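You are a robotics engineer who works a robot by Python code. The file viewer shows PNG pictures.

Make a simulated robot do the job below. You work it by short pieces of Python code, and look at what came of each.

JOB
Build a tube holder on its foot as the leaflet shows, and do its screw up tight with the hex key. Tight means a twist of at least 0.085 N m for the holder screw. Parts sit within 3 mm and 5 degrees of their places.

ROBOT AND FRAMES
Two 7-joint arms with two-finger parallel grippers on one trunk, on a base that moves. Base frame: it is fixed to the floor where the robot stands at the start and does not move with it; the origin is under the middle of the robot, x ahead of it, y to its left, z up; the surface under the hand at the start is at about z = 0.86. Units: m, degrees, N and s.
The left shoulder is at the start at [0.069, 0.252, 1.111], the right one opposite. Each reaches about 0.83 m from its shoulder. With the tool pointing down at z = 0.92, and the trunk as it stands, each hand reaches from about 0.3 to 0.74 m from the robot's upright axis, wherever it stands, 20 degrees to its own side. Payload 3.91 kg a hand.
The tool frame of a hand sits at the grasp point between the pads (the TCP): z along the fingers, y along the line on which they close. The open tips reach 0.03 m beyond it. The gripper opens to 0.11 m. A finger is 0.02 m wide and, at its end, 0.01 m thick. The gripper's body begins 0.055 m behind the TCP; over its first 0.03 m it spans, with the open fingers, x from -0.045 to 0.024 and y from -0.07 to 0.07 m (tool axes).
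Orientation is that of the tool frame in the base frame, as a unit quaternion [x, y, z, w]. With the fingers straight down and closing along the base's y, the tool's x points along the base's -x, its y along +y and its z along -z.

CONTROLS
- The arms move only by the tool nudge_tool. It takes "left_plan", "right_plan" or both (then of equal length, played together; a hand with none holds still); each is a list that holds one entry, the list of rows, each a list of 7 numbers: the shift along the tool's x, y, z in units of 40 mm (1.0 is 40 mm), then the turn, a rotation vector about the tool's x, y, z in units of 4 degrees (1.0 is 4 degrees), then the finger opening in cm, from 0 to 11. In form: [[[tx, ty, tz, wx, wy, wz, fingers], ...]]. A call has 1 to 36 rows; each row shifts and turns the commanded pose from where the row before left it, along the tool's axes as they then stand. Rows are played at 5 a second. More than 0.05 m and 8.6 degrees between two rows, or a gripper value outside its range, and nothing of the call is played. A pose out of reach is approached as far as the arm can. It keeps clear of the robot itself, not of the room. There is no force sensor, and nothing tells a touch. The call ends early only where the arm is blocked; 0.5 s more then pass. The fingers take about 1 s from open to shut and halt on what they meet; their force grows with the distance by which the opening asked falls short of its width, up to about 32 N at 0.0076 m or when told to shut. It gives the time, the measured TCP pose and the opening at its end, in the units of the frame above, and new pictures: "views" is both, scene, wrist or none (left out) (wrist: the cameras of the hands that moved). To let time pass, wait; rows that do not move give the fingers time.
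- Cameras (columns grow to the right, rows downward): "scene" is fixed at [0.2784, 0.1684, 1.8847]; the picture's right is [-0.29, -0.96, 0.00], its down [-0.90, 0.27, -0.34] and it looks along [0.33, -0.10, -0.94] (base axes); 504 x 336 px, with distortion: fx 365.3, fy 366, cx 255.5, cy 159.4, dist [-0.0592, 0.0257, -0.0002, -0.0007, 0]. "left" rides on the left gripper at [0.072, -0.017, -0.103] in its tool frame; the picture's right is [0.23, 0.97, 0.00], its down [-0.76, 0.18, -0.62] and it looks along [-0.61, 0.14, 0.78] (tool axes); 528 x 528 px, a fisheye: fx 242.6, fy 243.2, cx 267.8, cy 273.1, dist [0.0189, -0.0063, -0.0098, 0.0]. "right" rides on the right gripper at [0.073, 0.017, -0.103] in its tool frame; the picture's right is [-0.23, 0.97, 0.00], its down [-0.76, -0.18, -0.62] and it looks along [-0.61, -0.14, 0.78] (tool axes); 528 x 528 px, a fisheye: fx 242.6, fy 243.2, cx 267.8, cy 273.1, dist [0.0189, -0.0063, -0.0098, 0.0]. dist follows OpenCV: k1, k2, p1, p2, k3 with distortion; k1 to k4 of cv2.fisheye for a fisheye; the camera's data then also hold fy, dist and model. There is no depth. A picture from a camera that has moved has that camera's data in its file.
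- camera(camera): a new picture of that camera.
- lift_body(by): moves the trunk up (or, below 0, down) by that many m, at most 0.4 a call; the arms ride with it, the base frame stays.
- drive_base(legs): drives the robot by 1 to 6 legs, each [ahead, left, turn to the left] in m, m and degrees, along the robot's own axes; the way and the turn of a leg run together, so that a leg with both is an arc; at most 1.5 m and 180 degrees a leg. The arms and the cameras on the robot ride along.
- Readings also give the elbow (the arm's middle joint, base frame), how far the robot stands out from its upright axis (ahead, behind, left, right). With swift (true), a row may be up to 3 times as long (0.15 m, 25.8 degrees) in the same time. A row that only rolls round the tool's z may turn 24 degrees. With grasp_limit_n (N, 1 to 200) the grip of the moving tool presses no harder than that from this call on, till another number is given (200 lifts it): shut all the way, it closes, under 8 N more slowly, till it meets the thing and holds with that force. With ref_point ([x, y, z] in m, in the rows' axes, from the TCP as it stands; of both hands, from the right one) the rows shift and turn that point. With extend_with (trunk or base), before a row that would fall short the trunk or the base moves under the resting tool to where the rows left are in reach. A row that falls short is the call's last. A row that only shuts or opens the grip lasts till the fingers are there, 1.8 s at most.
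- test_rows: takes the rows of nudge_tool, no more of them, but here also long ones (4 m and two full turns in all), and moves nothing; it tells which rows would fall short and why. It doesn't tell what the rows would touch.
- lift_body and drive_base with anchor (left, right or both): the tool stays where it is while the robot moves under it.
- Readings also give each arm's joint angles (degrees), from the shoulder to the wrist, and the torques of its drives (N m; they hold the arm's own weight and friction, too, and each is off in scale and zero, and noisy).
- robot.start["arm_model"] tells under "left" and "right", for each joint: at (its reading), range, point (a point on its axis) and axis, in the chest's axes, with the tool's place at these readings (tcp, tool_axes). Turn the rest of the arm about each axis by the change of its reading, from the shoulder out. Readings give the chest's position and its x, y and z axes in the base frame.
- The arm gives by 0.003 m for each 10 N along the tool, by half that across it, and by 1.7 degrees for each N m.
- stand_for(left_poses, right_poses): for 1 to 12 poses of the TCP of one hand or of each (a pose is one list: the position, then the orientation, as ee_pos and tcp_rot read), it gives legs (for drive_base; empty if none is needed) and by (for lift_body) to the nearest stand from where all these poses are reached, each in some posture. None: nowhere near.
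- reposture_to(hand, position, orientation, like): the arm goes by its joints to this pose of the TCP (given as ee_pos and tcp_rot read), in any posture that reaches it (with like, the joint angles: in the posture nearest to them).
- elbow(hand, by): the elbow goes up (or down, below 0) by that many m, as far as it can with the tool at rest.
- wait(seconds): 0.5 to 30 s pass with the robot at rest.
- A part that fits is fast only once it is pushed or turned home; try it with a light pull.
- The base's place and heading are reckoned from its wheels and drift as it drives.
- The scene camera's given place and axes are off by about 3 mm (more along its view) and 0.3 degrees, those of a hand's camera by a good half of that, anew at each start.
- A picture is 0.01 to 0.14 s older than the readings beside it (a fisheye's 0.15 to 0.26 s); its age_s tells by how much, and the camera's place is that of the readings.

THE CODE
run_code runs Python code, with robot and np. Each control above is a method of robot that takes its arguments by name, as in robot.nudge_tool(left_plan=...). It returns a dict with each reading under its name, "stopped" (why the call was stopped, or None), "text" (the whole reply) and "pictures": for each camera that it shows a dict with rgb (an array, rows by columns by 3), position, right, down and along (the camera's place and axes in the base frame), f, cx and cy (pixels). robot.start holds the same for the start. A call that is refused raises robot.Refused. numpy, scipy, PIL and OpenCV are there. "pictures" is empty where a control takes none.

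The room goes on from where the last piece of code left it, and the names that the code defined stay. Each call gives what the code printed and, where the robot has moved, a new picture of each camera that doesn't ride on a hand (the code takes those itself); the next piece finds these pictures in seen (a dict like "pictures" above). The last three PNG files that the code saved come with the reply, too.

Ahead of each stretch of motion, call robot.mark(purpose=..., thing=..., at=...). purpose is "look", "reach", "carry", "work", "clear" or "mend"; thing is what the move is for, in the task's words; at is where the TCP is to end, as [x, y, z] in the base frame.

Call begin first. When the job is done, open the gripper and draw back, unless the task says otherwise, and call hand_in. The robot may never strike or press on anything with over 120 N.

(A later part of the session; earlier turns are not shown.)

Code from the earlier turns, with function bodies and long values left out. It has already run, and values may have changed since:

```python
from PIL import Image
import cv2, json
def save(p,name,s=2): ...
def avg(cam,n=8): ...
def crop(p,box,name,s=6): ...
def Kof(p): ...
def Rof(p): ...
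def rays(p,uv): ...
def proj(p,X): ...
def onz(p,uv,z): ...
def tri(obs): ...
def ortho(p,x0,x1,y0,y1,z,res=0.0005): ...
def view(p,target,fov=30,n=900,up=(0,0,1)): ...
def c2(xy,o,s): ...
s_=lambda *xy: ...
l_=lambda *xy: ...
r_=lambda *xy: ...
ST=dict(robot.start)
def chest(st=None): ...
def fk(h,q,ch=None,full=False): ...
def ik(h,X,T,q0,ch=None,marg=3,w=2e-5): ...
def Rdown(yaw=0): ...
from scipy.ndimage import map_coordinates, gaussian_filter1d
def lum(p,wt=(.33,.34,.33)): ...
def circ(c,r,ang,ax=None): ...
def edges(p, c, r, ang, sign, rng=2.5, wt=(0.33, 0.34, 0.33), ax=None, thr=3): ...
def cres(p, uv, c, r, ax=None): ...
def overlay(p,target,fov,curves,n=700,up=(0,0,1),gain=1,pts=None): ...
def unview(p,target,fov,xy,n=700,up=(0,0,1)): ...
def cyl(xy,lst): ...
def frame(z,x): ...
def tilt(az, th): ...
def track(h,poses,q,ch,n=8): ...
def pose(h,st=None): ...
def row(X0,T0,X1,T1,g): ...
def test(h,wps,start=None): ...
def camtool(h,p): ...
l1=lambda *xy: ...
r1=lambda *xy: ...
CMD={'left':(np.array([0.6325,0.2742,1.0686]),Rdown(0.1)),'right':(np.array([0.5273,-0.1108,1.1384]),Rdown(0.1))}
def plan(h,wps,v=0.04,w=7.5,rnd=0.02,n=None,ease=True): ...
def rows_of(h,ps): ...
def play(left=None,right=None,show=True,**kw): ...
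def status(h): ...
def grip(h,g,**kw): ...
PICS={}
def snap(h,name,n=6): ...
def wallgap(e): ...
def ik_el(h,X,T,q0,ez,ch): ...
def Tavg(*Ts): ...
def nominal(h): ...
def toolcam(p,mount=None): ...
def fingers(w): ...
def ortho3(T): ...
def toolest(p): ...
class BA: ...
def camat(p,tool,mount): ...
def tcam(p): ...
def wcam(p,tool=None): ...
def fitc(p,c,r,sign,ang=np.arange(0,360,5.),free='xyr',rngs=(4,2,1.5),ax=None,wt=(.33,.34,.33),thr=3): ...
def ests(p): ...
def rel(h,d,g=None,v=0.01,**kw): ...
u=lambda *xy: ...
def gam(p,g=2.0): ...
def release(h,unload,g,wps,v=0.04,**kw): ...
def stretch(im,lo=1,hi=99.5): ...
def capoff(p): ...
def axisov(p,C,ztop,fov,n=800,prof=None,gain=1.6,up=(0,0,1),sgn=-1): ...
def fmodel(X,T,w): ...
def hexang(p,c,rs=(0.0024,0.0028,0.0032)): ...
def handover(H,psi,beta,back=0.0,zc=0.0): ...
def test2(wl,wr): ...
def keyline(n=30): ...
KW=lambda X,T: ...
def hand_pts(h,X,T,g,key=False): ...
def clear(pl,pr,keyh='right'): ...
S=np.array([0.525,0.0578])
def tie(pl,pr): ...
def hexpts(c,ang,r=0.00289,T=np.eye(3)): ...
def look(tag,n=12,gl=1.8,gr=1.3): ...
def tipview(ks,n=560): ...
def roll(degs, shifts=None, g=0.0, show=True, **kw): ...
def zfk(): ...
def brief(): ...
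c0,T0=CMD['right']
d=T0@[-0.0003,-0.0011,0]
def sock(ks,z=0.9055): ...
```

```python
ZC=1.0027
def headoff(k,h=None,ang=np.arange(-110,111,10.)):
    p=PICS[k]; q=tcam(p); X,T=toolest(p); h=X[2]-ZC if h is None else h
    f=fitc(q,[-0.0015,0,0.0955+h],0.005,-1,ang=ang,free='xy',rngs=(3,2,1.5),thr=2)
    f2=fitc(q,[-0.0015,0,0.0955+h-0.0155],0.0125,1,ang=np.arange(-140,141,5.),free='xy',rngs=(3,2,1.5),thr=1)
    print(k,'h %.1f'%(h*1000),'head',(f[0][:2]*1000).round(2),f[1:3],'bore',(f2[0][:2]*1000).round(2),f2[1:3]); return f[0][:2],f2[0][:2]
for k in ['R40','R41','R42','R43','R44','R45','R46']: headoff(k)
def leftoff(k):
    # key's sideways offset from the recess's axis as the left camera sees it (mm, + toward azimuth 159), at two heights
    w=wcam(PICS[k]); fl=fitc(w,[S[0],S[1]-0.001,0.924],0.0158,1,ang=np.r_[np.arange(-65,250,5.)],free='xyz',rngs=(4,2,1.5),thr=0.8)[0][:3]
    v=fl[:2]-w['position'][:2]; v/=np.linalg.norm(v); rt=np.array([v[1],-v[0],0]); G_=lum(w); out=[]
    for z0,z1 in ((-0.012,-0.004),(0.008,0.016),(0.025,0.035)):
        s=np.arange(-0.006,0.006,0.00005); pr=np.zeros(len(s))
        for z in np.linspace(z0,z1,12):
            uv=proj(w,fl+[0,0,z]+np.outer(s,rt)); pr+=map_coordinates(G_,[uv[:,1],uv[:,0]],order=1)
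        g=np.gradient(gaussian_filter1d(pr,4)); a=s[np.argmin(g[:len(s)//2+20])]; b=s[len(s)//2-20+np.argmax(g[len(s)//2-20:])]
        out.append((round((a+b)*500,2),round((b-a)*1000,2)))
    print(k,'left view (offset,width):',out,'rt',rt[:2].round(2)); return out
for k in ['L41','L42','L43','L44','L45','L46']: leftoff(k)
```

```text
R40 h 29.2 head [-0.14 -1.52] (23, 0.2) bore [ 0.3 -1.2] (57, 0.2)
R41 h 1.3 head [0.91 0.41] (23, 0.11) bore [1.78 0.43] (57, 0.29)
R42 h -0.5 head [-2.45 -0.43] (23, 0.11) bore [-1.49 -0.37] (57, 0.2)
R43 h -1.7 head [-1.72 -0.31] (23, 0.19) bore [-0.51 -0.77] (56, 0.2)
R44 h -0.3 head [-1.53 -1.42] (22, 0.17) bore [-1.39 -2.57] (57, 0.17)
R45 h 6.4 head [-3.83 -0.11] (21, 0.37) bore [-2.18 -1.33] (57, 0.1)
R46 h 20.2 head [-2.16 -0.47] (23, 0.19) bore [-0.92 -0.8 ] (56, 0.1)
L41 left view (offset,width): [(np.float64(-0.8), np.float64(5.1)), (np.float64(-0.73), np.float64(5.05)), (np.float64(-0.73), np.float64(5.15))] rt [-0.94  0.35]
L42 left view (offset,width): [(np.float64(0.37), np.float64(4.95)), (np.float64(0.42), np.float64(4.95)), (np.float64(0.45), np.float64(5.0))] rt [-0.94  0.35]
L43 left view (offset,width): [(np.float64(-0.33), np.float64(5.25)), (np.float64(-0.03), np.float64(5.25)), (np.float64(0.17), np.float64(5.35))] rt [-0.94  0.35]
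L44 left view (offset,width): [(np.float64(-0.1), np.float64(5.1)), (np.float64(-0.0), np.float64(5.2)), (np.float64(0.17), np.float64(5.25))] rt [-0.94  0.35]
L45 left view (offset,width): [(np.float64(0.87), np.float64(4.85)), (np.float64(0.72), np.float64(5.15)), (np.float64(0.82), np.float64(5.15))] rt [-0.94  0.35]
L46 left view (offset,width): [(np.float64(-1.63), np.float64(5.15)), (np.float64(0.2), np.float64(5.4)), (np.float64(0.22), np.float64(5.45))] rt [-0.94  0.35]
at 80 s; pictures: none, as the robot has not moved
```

```python
robot.mark(purpose='reach',thing="holder screw's socket with the hex key",at=[0.526,0.058,0.999])
TGT=np.array([-0.00172,-0.0003])
c0,T0=CMD['right']; d=T0@[-0.0003,-0.0001,0]
play(right=plan('right',[(c0+d+[0,0,-0.0183],None,None)],v=0.006))
wl2,wr_,Cw,XR,TR=look('47'); headoff('R47'); leftoff('L47'); tipview(['R43','R47'])
```

```text
right t 81.1 cmd [0.5265 0.0562 1.0046] meas-cmd mm [ 0.9  1.7 -0.3] deg [-0.08  0.22 -0.12] w 0.0045 
  q [124.2, 35.4, -80.8, 117.5, -80.2, 98.8, -136.3] tau [18.85, 0.35, 11.14, -1.26, 0.13, -0.09, 0.01] chest [0.157, 0.1783, 1.1209]
rim [0.5258 0.0577 0.923 ] (61, 0.09) (array([0.525 , 0.0554, 0.9237, 0.0158]), 62, 0.09) tool [0.5271 0.0575 1.0042]
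R47 h 1.5 head [-0.99  0.98] (23, 0.55) bore [1.36 1.15] (57, 0.3)
L47 left view (offset,width): [(np.float64(-1.75), np.float64(5.5)), (np.float64(-1.63), np.float64(5.45)), (np.float64(-1.55), np.float64(5.5))] rt [-0.94  0.35]
at 81 s; pictures: scene, a.png, b.png
```

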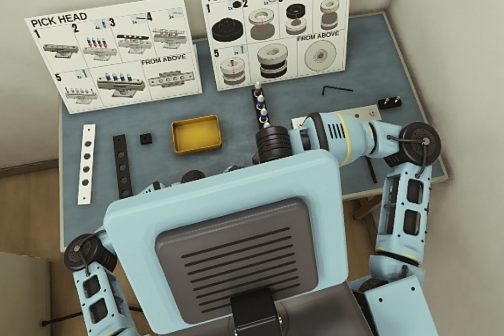

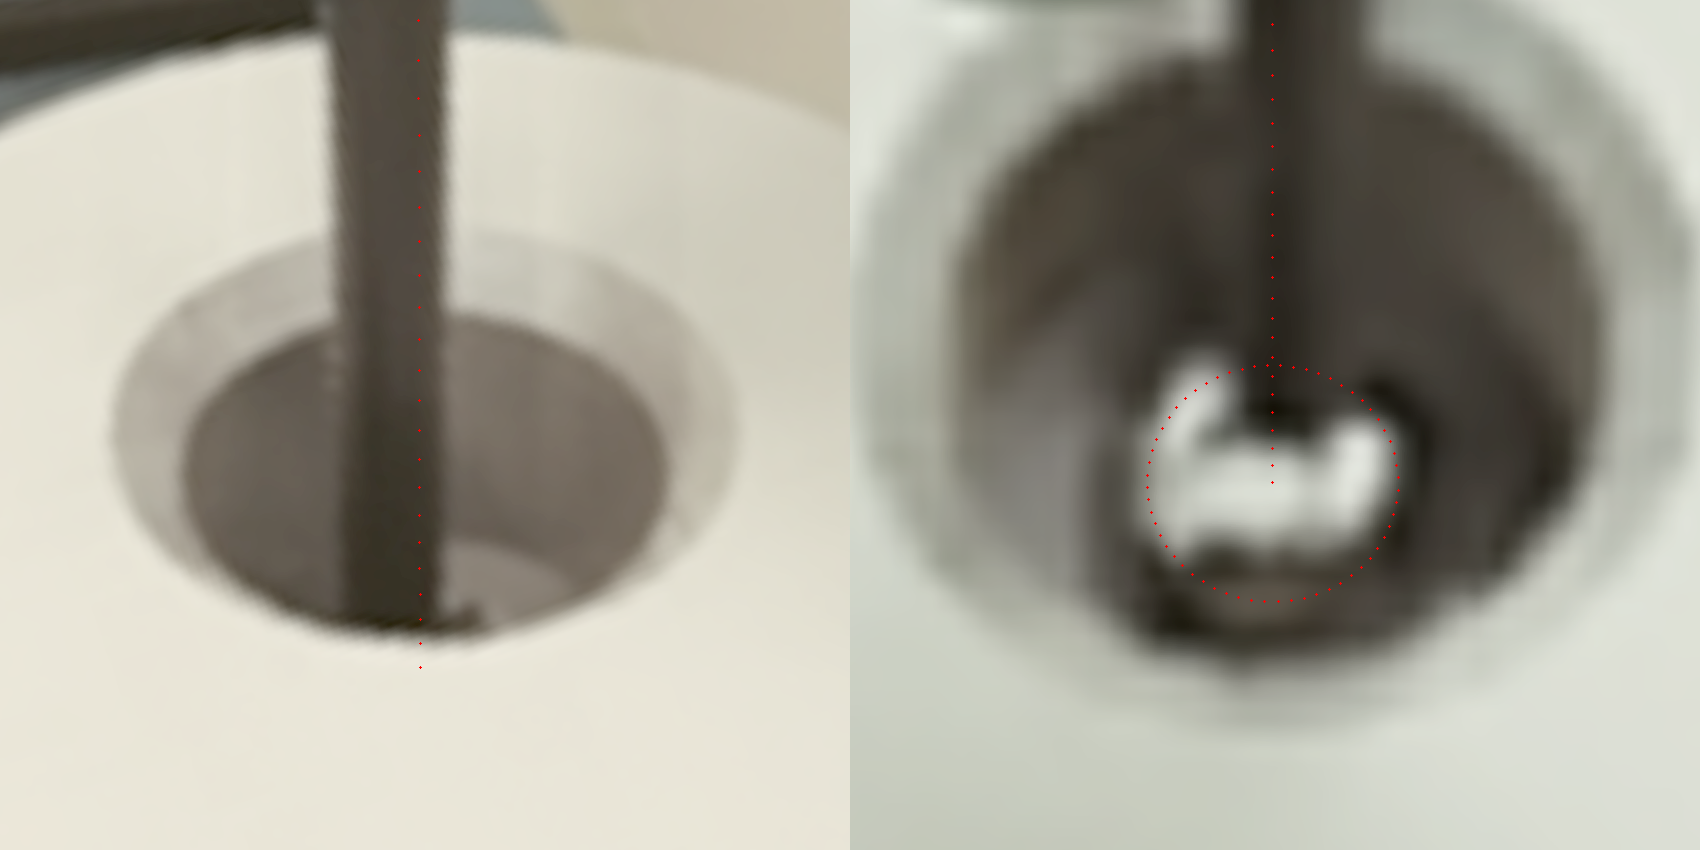

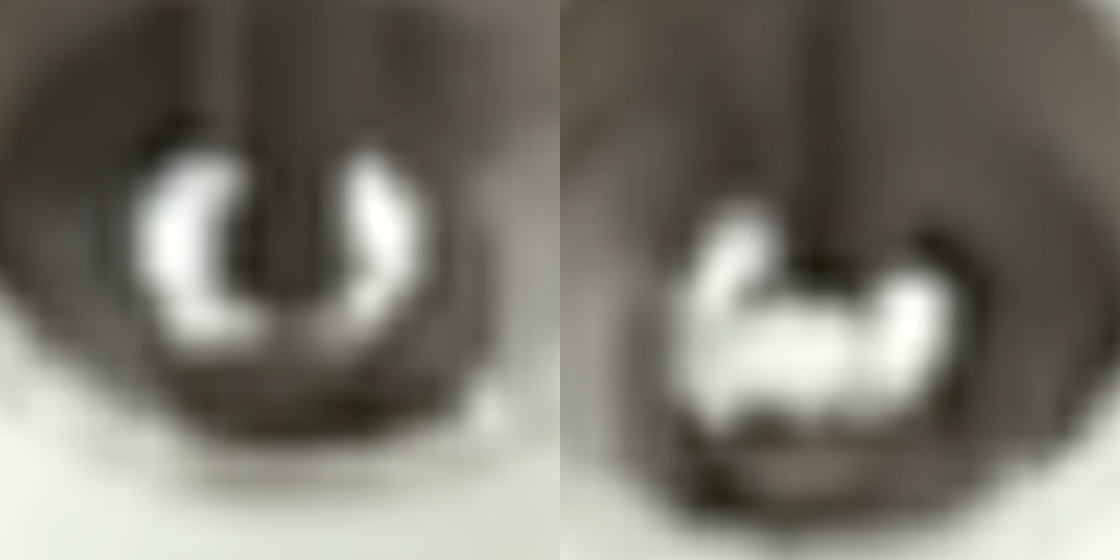

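```python
c0,T0=CMD['right']
play(right=[(c0+[-0.0015,-0.0001,-0.0003],T0,0.0)])
wl2,wr_,Cw,XR,TR=look('48'); headoff('R48'); leftoff('L48'); tipview(['R43','R48'])
```

```text
right t 81.5 cmd [0.525  0.0561 1.0043] meas-cmd mm [0.3 2.  0.8] deg [-0.08  0.22 -0.12] w 0.0045 
  q [124.2, 35.4, -80.8, 117.8, -80.2, 98.8, -136.1] tau [18.74, -0.48, 10.74, -0.69, 0.17, 0.02, -0.01] chest [0.1569, 0.1783, 1.1209]
rim [0.5251 0.0584 0.923 ] (60, 0.11) (array([0.525 , 0.0554, 0.9237, 0.0158]), 62, 0.1) tool [0.5254 0.0578 1.0048]
R48 h 2.1 head [-0.88  0.82] (23, 0.21) bore [0.46 0.8 ] (55, 0.17)
L48 left view (offset,width): [(np.float64(-1.4), np.float64(5.5)), (np.float64(-1.25), np.float64(5.4)), (np.float64(-1.2), np.float64(5.5))] rt [-0.94  0.35]
at 82 s; pictures: scene, a.png, b.png
```

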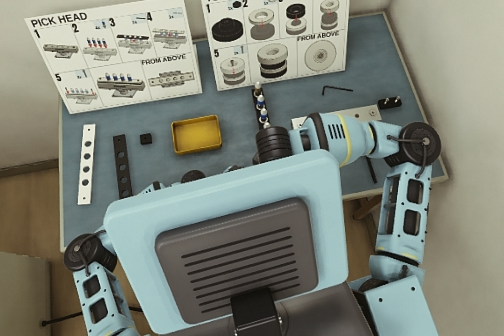

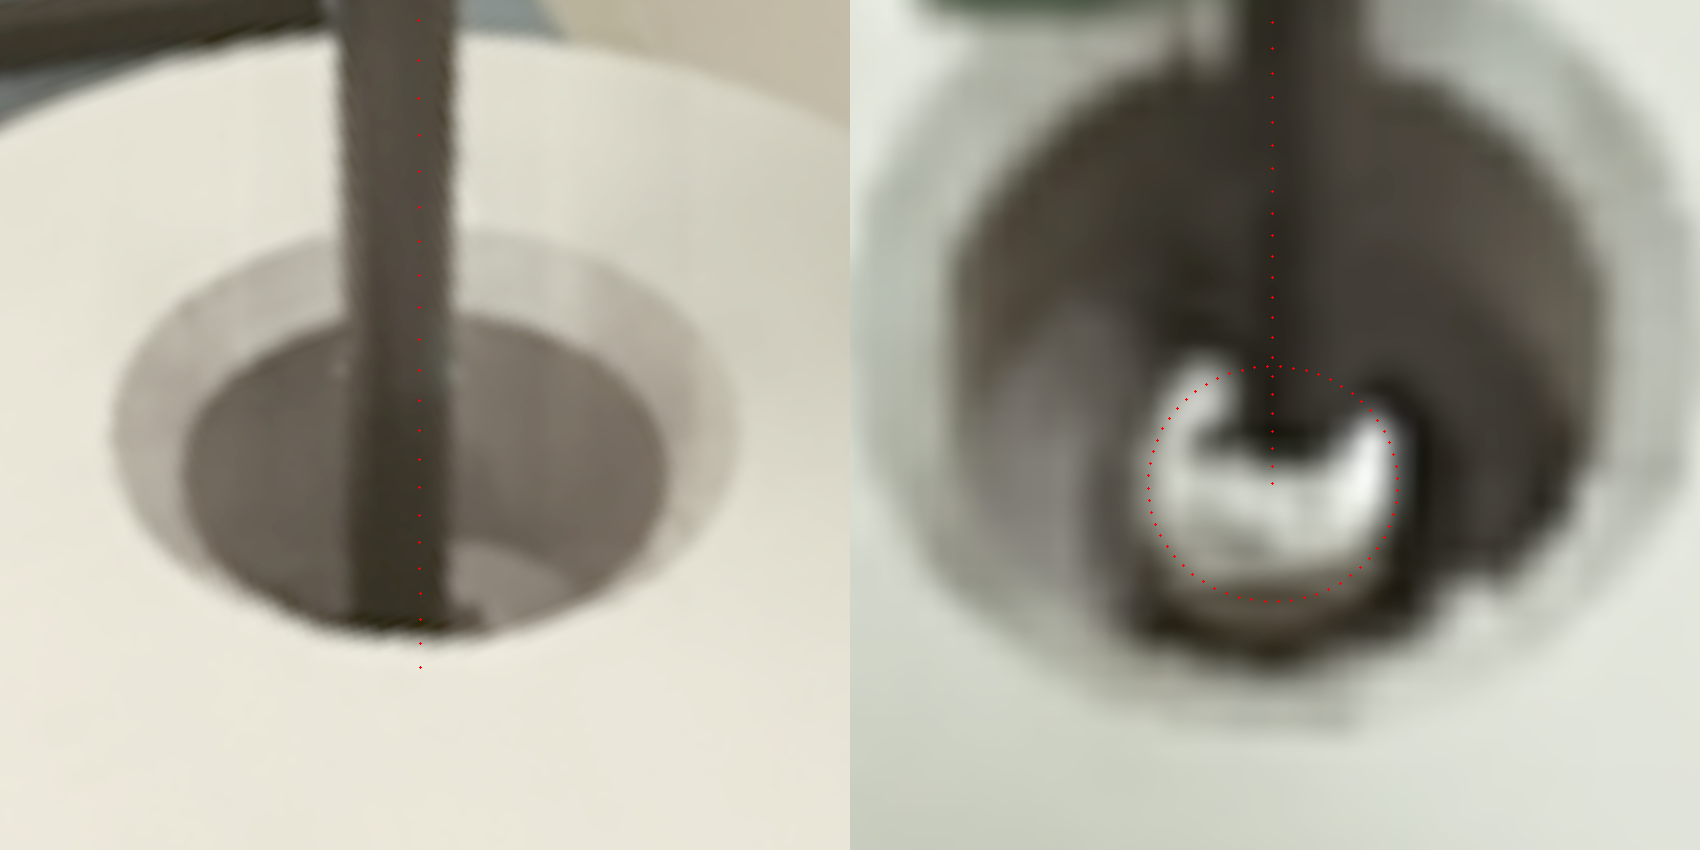

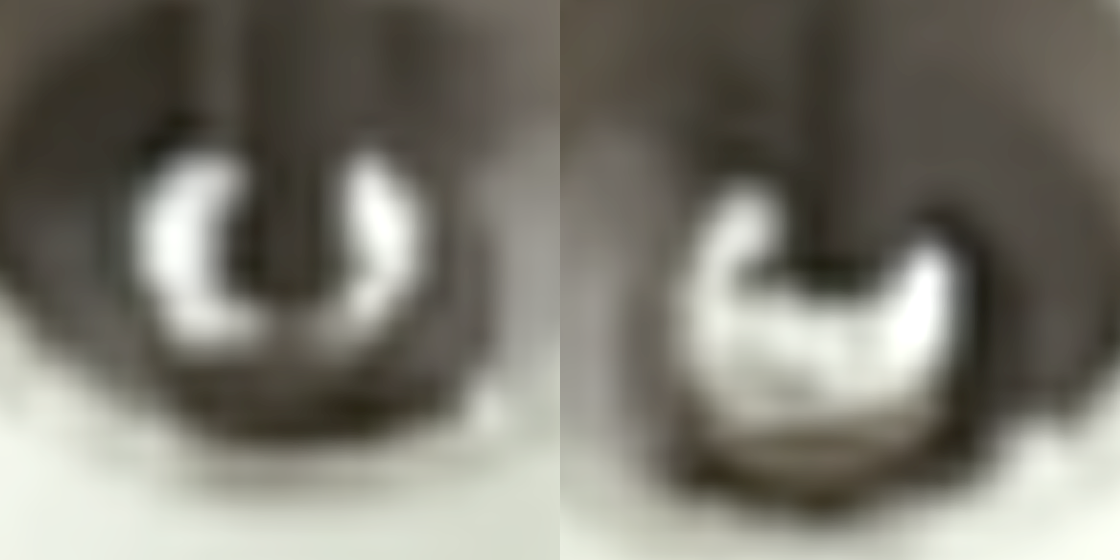

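```python
c0,T0=CMD['right']
play(right=[(c0+[-0.0012,0.0003,-0.0008],T0,0.0)])
wl2,wr_,Cw,XR,TR=look('49'); headoff('R49'); leftoff('L49'); tipview(['R43','R49'])
```

```text
right t 82.0 cmd [0.5238 0.0564 1.0035] meas-cmd mm [1.  1.  0.8] deg [-0.04  0.11 -0.12] w 0.0045 
  q [124.2, 35.4, -80.7, 118.2, -80.1, 98.8, -135.7] tau [18.68, -0.77, 11.38, -0.97, 0.18, -0.02, -0.12] chest [0.1569, 0.1783, 1.1209]
rim [0.5259 0.058  0.923 ] (60, 0.09) (array([0.525 , 0.0555, 0.9238, 0.0158]), 59, 0.11) tool [0.5241 0.0579 1.0045]
R49 h 1.8 head [-2.43 -0.65] (23, 0.29) bore [-0.68 -0.93] (55, 0.17)
L49 left view (offset,width): [(np.float64(1.0), np.float64(5.4)), (np.float64(1.05), np.float64(5.4)), (np.float64(1.12), np.float64(5.45))] rt [-0.94  0.35]
at 82 s; pictures: scene, a.png, b.png
```

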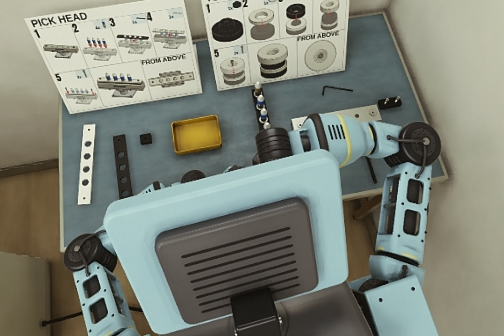

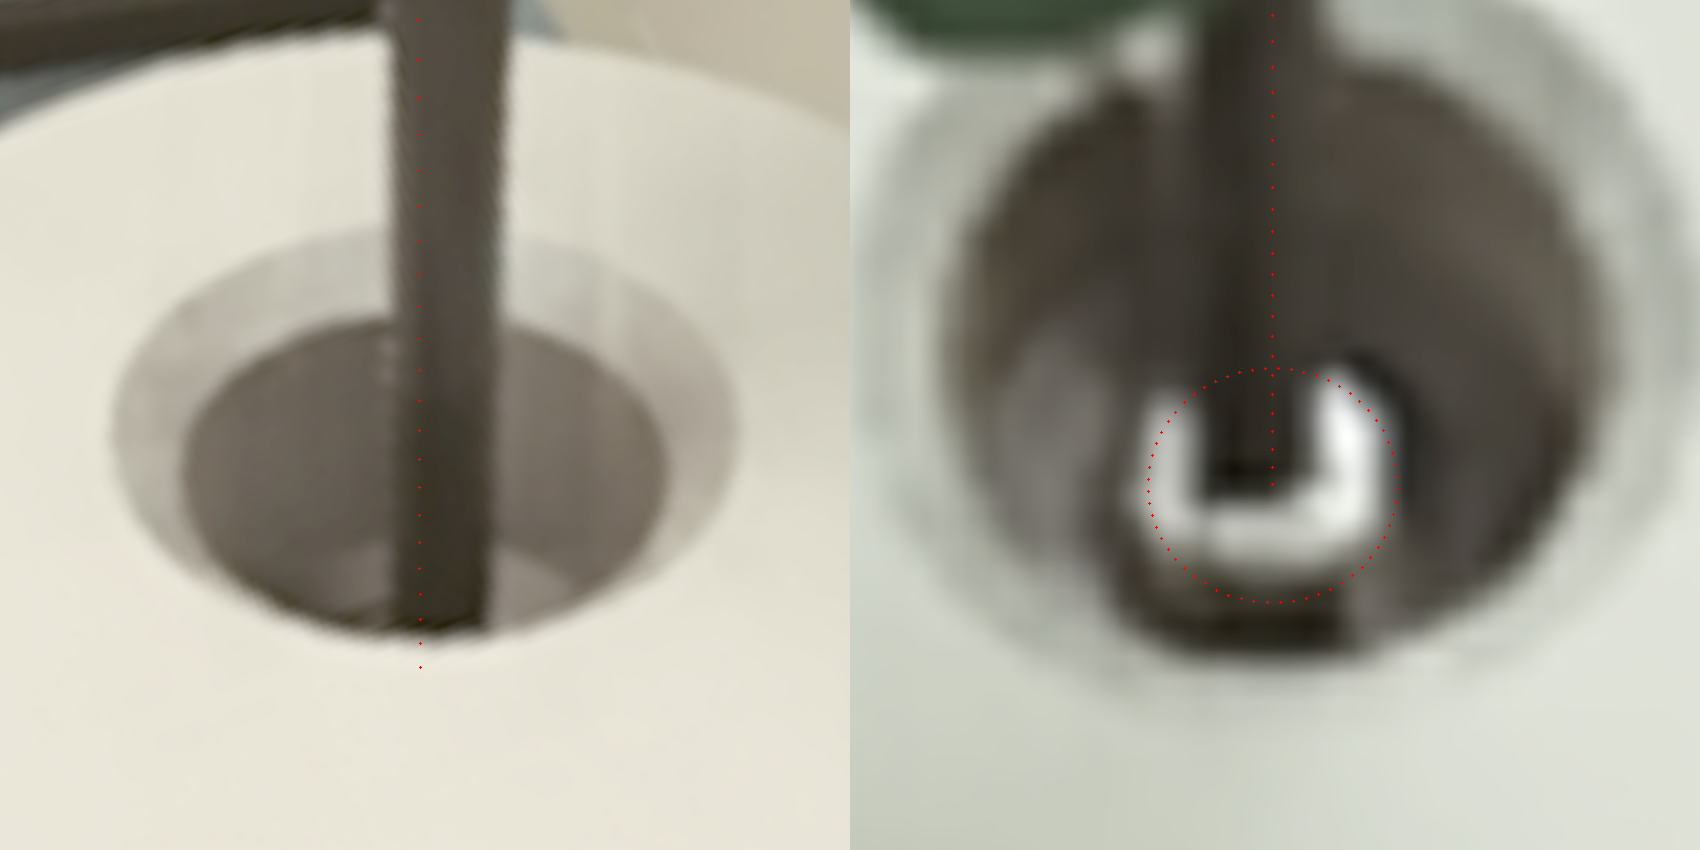

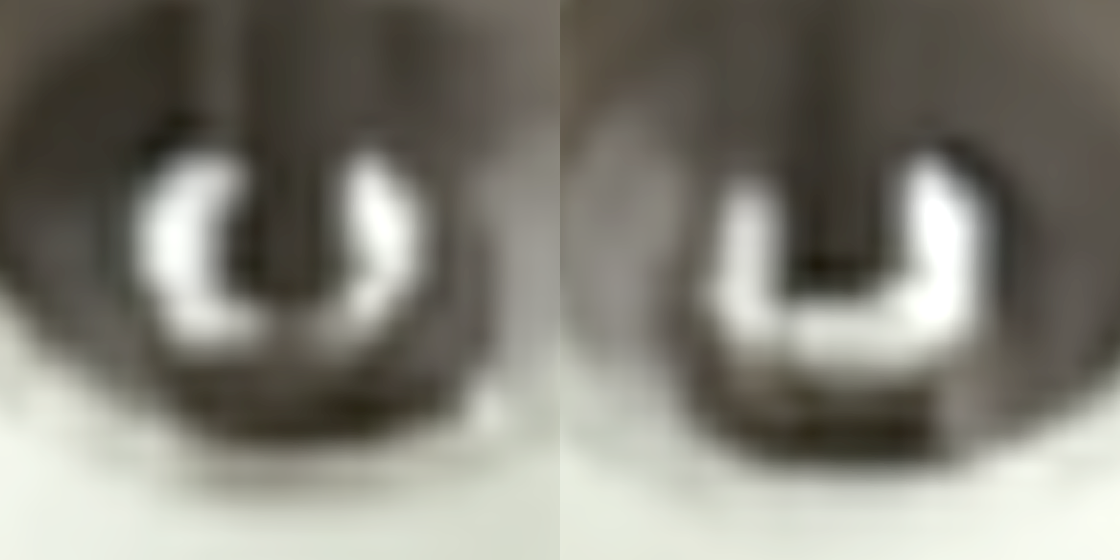

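```python
c0,T0=CMD['right']
play(right=[(c0+[0.0006,0,-0.0015],T0,0.0),(c0+[0.0006,0,-0.003],T0,0.0),(c0+[0.0006,0,-0.0045],T0,0.0)])
wl2,wr_,Cw,XR,TR=look('50'); headoff('R50'); leftoff('L50'); tipview(['R43','R50'])
```

```text
right t 82.9 cmd [0.5244 0.0564 0.999 ] meas-cmd mm [-0.8  1.1  2.9] deg [-0.15  0.07 -0.23] w 0.0045 
  q [123.9, 35.4, -80.9, 118.2, -80.5, 98.8, -135.6] tau [16.81, -0.94, 9.18, -1.1, 0.08, -0.43, 0.01] chest [0.1567, 0.1782, 1.121]
rim [0.5263 0.0581 0.923 ] (61, 0.1) (array([0.5251, 0.0554, 0.9236, 0.0158]), 60, 0.1) tool [0.5234 0.0578 1.0018]
R50 h -0.9 head [-1.81 -0.78] (22, 0.31) bore [-1.77 -1.28] (57, 0.12)
L50 left view (offset,width): [(np.float64(1.52), np.float64(5.35)), (np.float64(1.65), np.float64(5.3)), (np.float64(1.72), np.float64(5.35))] rt [-0.94  0.35]
at 83 s; pictures: scene, a.png, b.png
```

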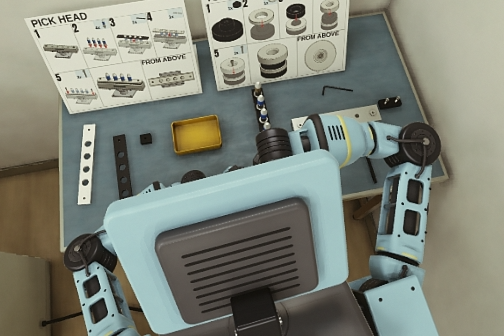

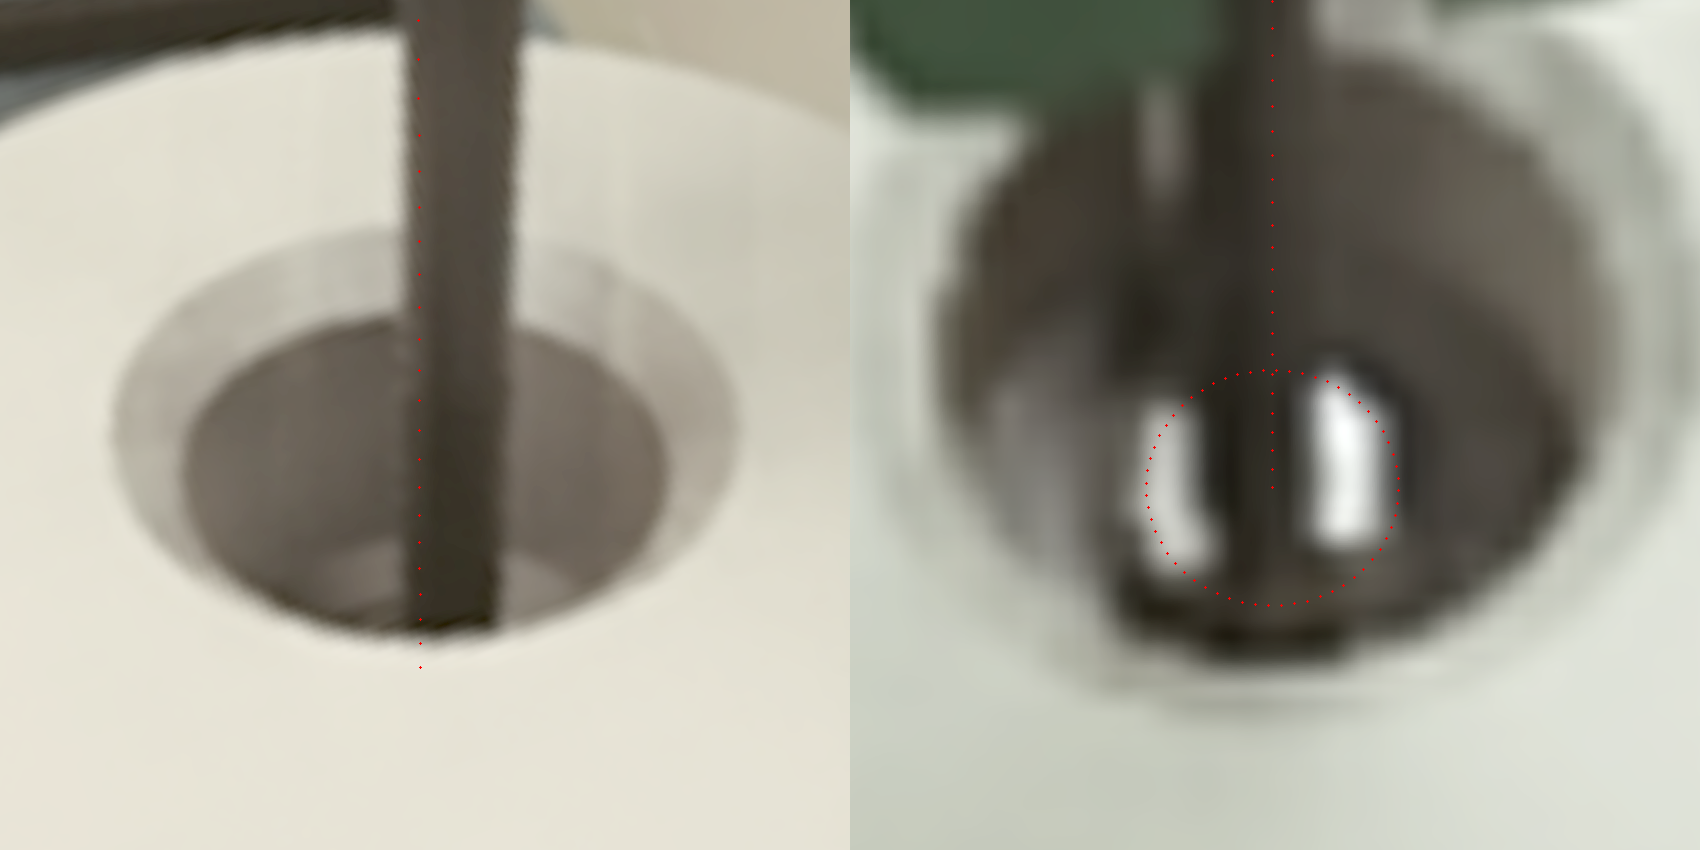

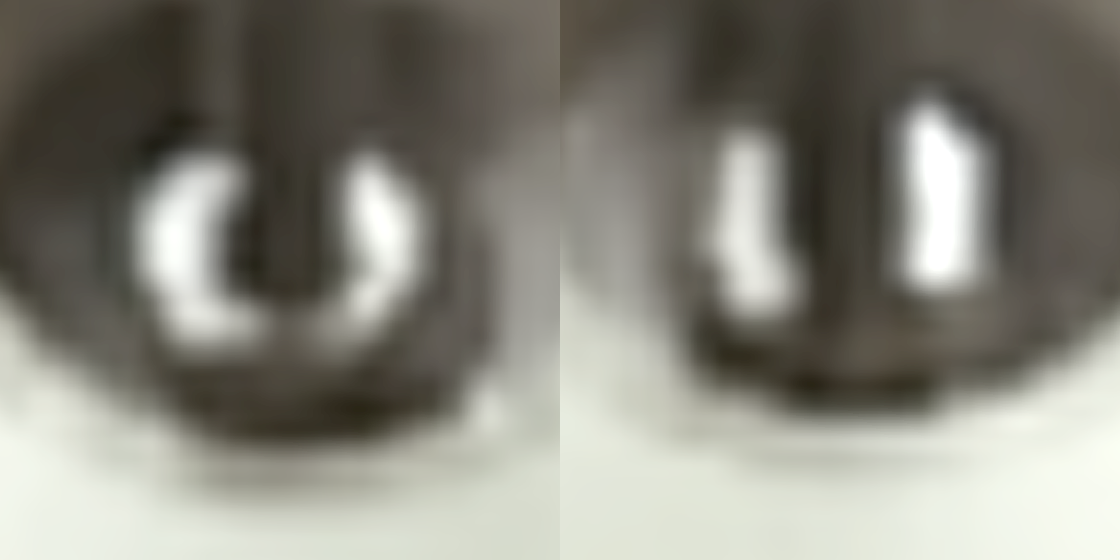

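```python
dd=np.array([0.0004,0.00003,0])
r=roll([-4,4,4,-4,-4,4],[dd,dd,dd,dd,dd*0.5,dd*0])
wl2,wr_,Cw,XR,TR=look('51'); headoff('R51'); leftoff('L51'); tipview(['R43','R51'])
```

```text
right t 84.7 cmd [0.5262 0.0565 0.999 ] meas-cmd mm [ 0.4  2.3 -0. ] deg [ 0.08 -0.22  0.13] w 0.0045 
  q [122.6, 35.6, -81.3, 118.2, -81.9, 98.1, -136.3] tau [19.95, -0.29, 10.2, -1.17, 0.18, -0.04, -0.06] chest [0.1564, 0.18, 1.1271]
  left tau [10.99, -1.23, 9.76, 1.78, 0.32, 0.58, -0.21] w 0.067
rim [0.528  0.0587 0.923 ] (61, 0.1) (array([0.5254, 0.0558, 0.9244, 0.0158]), 62, 0.1) tool [0.5265 0.0583 0.9999]
R51 h -2.8 head [-1.26 -0.08] (23, 0.2) bore [-0.08 -0.33] (57, 0.1)
L51 left view (offset,width): [(np.float64(-0.1), np.float64(5.5)), (np.float64(-0.18), np.float64(5.45)), (np.float64(-0.23), np.float64(5.45))] rt [-0.94  0.35]
at 85 s; pictures: scene, a.png, b.png
```

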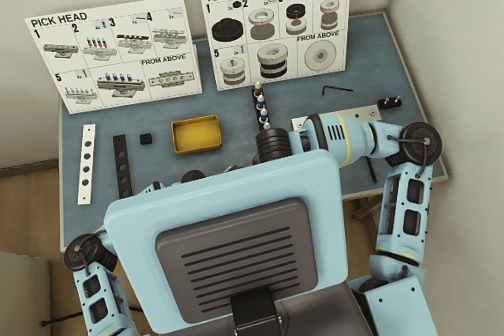

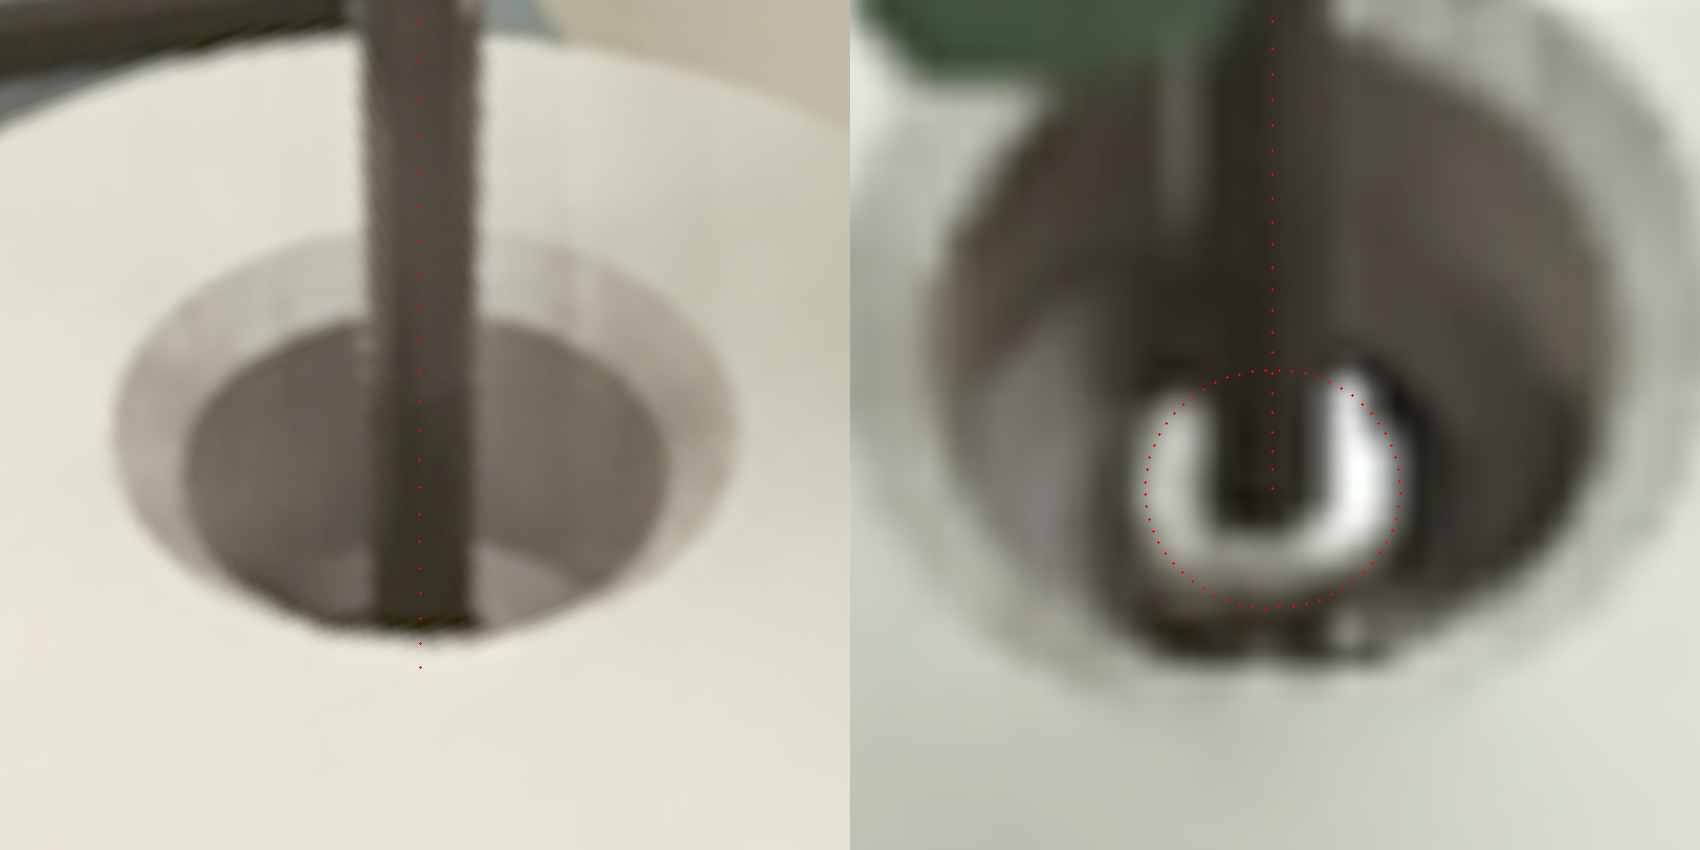

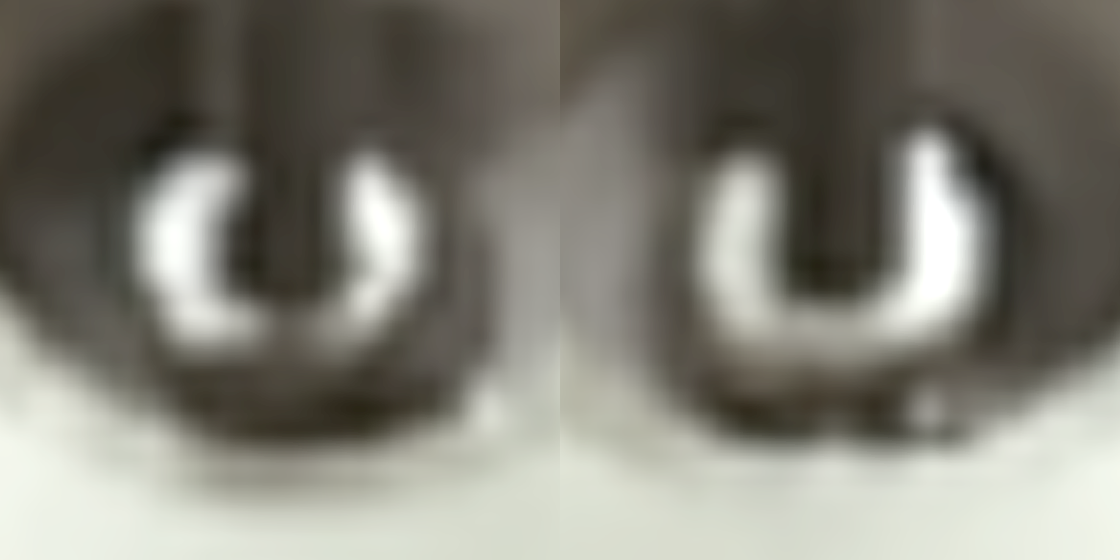

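```python
robot.mark(purpose='work',thing='holder screw, turned with the hex key',at=[0.526,0.057,0.996])
roll([0,0,8,8],[[0,0,-0.0015],[0,0,-0.0015],[0,0,0],[0,0,0]],show=False); brief()
wl2,wr_,Cw,XR,TR=look('52'); headoff('R52'); leftoff('L52'); tipview(['R51','R52'])
```

```text
t 85.8 q7 -120.2 z 0.9991 cmdz 0.9960 err [-0.8  1.3] [ 0.47 -0.02 -0.13] w 0.0045 tau 16.78 8.45 [0.41, -0.08, -0.08] chest z 1.1266
rim [0.5268 0.0579 0.923 ] (58, 0.11) (array([0.5252, 0.0561, 0.9244, 0.0158]), 61, 0.1) tool [0.5254 0.0591 0.9986]
R52 h -4.1 head [-0.91 -0.13] (23, 0.2) bore [ 0.35 -0.6 ] (56, 0.11)
L52 left view (offset,width): [(np.float64(0.07), np.float64(4.95)), (np.float64(-0.1), np.float64(5.2)), (np.float64(-0.15), np.float64(5.4))] rt [-0.94  0.35]
at 86 s; pictures: scene, a.png, b.png
```

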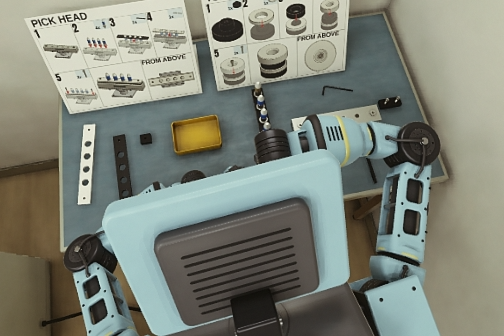

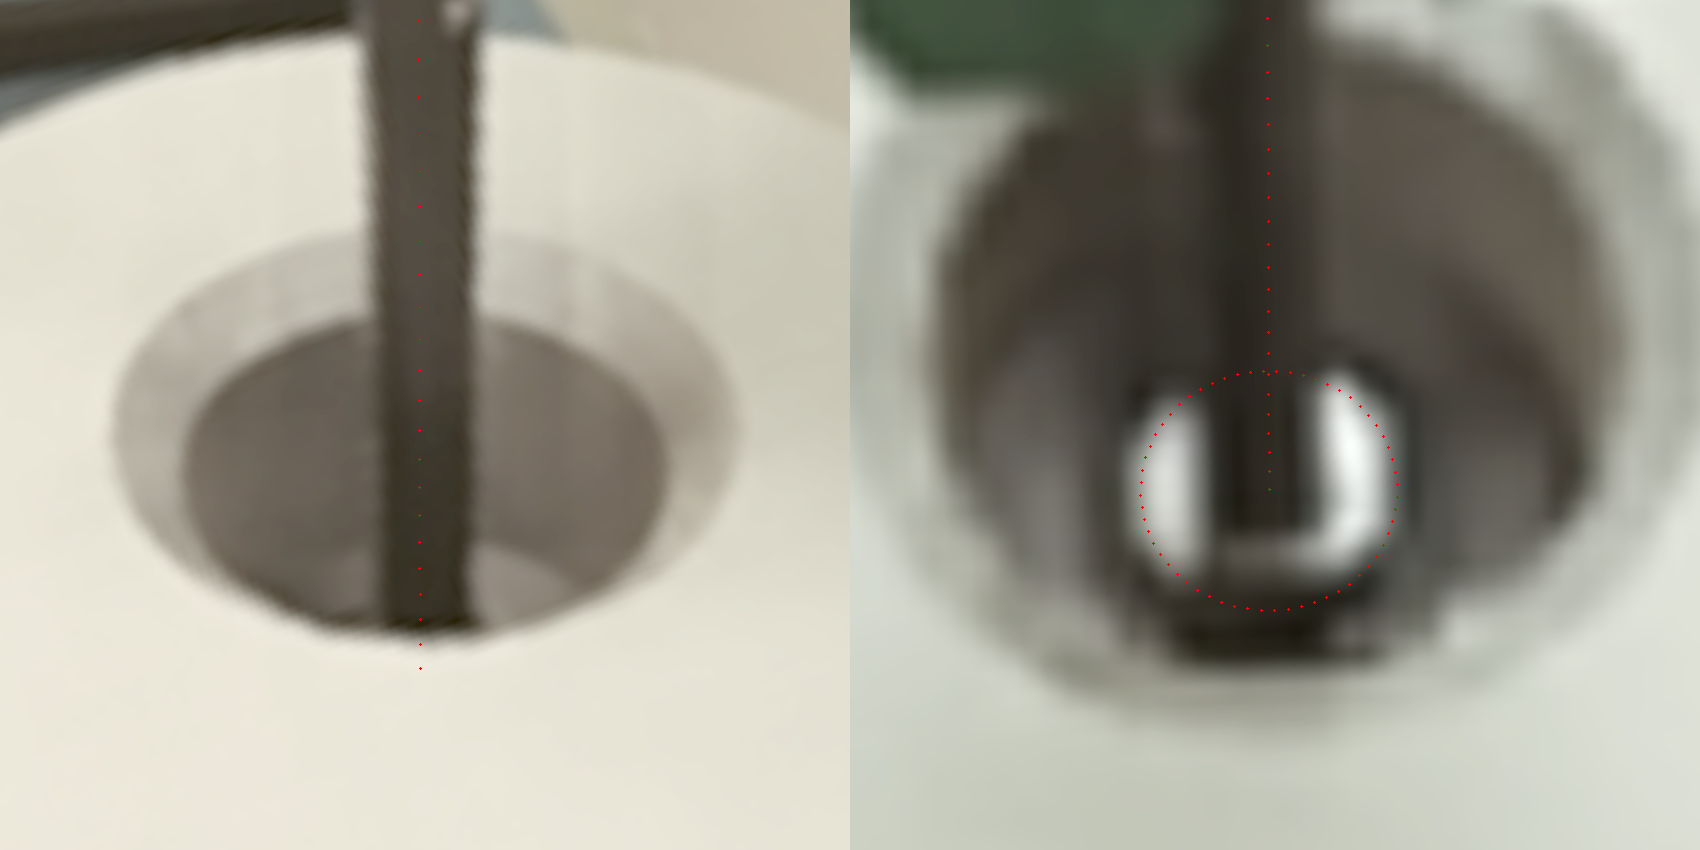

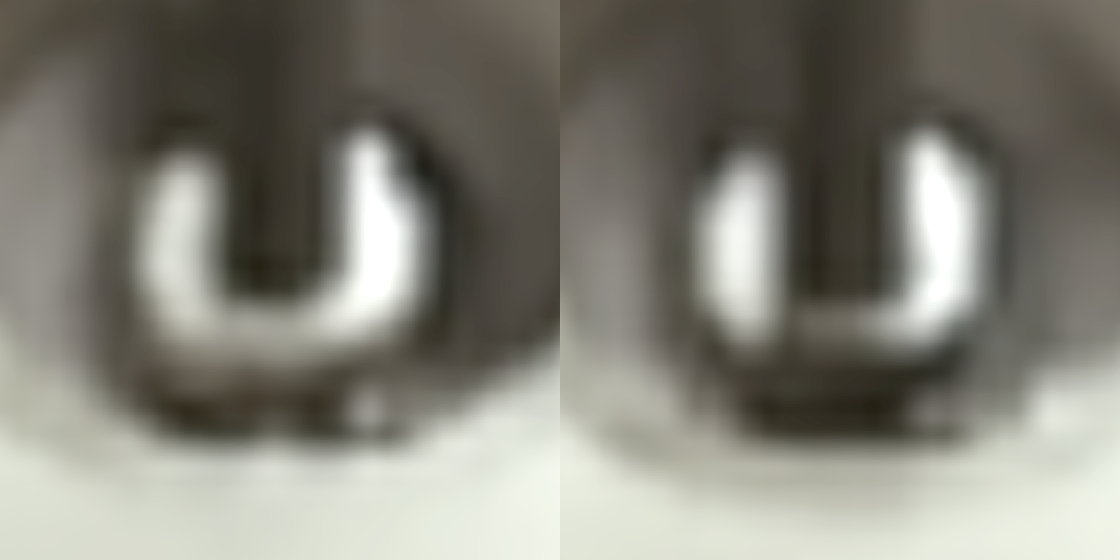

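```python
ks=['L41','L42','L43','L47','L50','L51','L52']
ims=[]
for k in ks:
    w=wcam(PICS[k]); fl=fitc(w,[S[0],S[1]-0.001,0.924],0.0158,1,ang=np.r_[np.arange(-65,250,5.)],free='xyz',rngs=(4,2,1.5),thr=0.8)[0][:3]
    v=fl[:2]-w['position'][:2]; v/=np.linalg.norm(v); rt=np.array([v[1],-v[0],0])
    ss,zz=np.meshgrid(np.arange(-0.02,0.02,0.0001),np.arange(0.075,0.025,-0.0001))
    uv=proj(w,fl+ss.reshape(-1,1)*rt+zz.reshape(-1,1)*[0,0,1]).astype(np.float32)
    im=cv2.remap(w['rgb'],uv[:,0].reshape(ss.shape),uv[:,1].reshape(ss.shape),cv2.INTER_CUBIC); im=(255*(im/255.)**.55).astype(np.uint8)
    ims.append(im[:500,:400])
ims.append(np.zeros_like(ims[0]))
Image.fromarray(np.vstack([np.hstack(ims[:4]),np.hstack(ims[4:])])).save('a.png')
for k in ['R41','R42','R43','R44','R47','R49','R50','R51','R52']:
    q=tcam(PICS[k]); f=fitc(q,[0,0,0.079],0.0372,-1,ang=np.r_[np.arange(-115,116,3.)],free='xyz',rngs=(5,2,1.5)); print(k,f[:3],toolest(PICS[k])[0][2],toolest(PICS[k])[0][2]-f[0][2])
```

```text
R41 (array([-0.    , -0.    ,  0.0846,  0.0372]), 68, 0.16) 1.0040454565415582 0.9194043289845546
R42 (array([-0.0011, -0.0004,  0.0813,  0.0372]), 61, 0.67) 1.0022183127230868 0.920890514188075
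R43 (array([-0.0005, -0.0008,  0.0799,  0.0372]), 61, 0.55) 1.0010318765223651 0.9210875853532084
R44 (array([-0.0007, -0.0026,  0.0808,  0.0372]), 64, 0.68) 1.0023610109856438 0.9215563425775704
R47 (array([-0.0007,  0.0005,  0.0857,  0.0372]), 66, 0.14) 1.004194782269306 0.9184679282250923
R49 (array([-0.0001, -0.0009,  0.0836,  0.0372]), 67, 0.74) 1.0044979635077604 0.9208865615485253
R50 (array([-0.0006, -0.0014,  0.0807,  0.0372]), 66, 0.58) 1.0017787220415146 0.9210817891776995
R51 (array([ 0.0014, -0.0003,  0.0778,  0.0372]), 67, 0.58) 0.9998776167384383 0.9220940396387098
R52 (array([ 0.0011, -0.0007,  0.0771,  0.0372]), 59, 0.48) 0.998612395690795 0.9215461568884051
at 86 s; pictures: a.png
```

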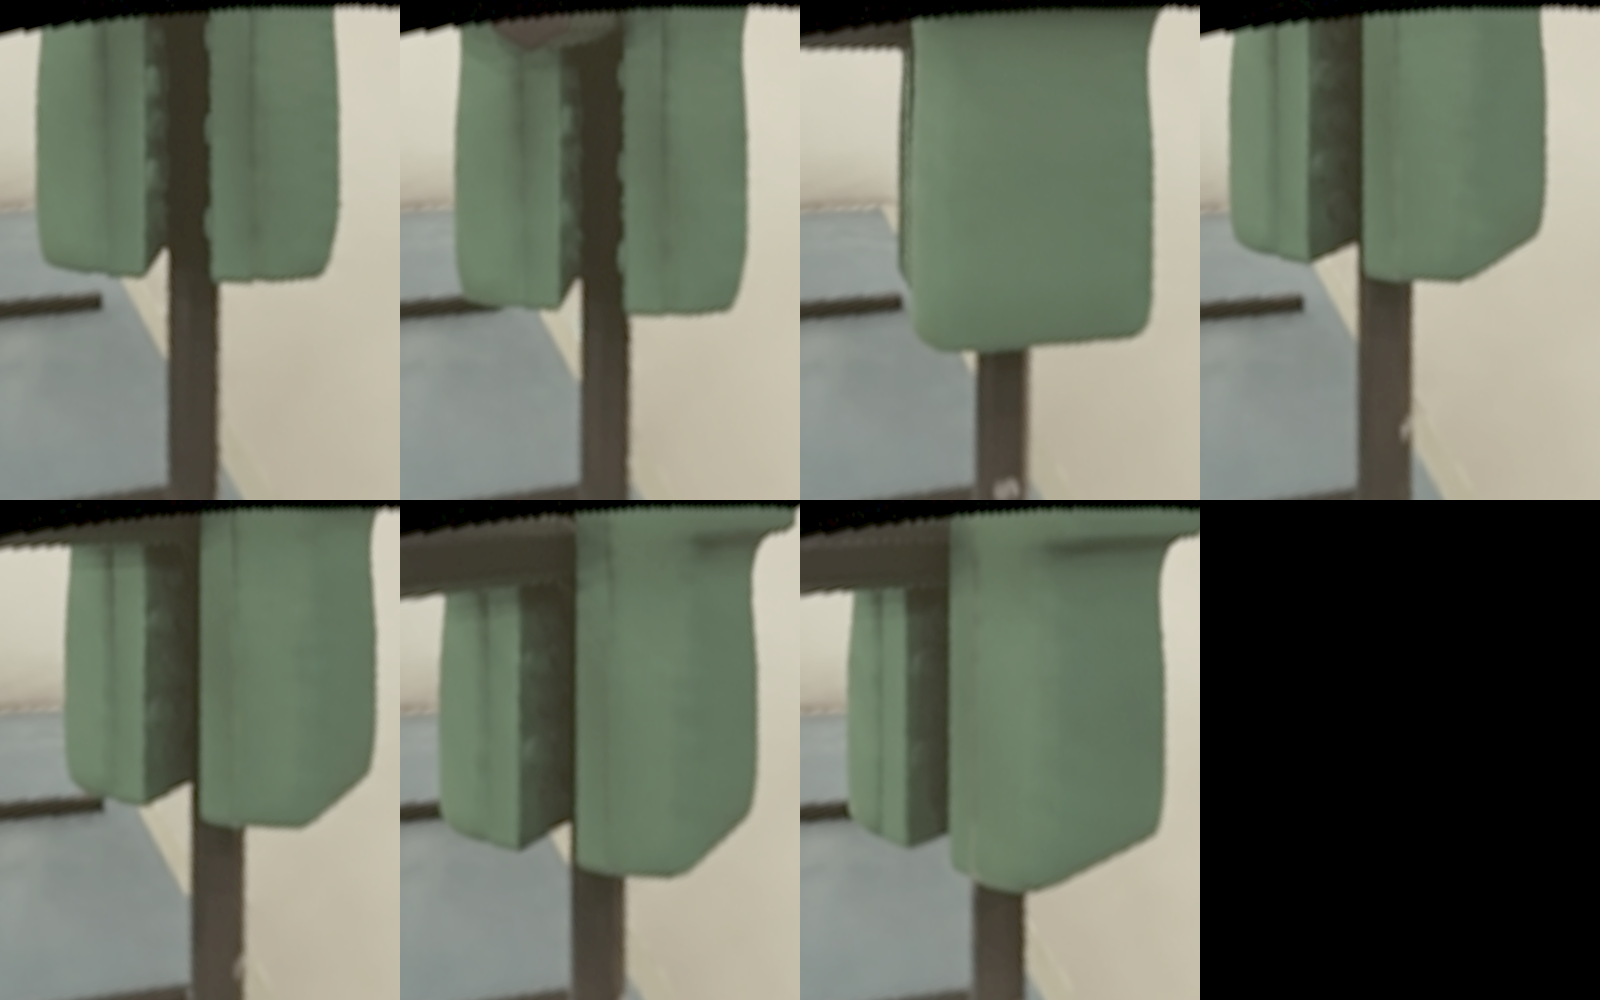

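```python
REF=np.array([-0.0011,0.0,0.0955])
def stroke(qend=160,step=30):
    while ST['right_joint angles'][6]<qend-3:
        a=min(step,qend-ST['right_joint angles'][6])
        roll([a/2]*2,[[0,0,-0.001*a/720]]*2,show=False); t7,wd=brief()
        if wd>0.0049 or t7>0.14: print('resistance?'); return True
    return False
stroke(0)
wl2,wr_,Cw,XR,TR=look('53'); headoff('R53'); leftoff('L53'); save(PICS['L53'],'left.png')
```

```text
t 86.7 q7 -90.1 z 0.9987 cmdz 0.9959 err [-0.7  1.2] [ 0.33 -0.36  0.07] w 0.0045 tau 16.34 9.59 [0.7, -0.55, -0.15] chest z 1.1306
t 87.6 q7 -60.4 z 0.9981 cmdz 0.9958 err [ 1.5 -0.3] [-0.14 -0.07  0.36] w 0.0045 tau 16.46 7.92 [0.07, 0.03, -0.09] chest z 1.1305
t 88.4 q7 -30.5 z 0.9979 cmdz 0.9958 err [-0.6  0.4] [ 0.1  -0.48  0.01] w 0.0045 tau 16.4 9.01 [0.51, -0.79, -0.05] chest z 1.136
t 89.4 q7 -0.5 z 0.9981 cmdz 0.9957 err [-0.5  2.3] [-0.11 -0.56  0.08] w 0.0045 tau 17.37 9.6 [-0.03, -1.03, 0.0] chest z 1.136
rim [0.5255 0.0567 0.923 ] (58, 0.15) (array([0.5248, 0.0558, 0.9242, 0.0158]), 62, 0.1) tool [0.5262 0.06   0.9981]
R53 h -4.6 head [-0.88 -0.23] (18, 0.25) bore [-1.54 -0.19] (57, 0.19)
L53 left view (offset,width): [(np.float64(0.12), np.float64(5.05)), (np.float64(-0.03), np.float64(5.15)), (np.float64(-0.03), np.float64(5.35))] rt [-0.94  0.35]
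at 89 s; pictures: scene, a.png, left.png
```

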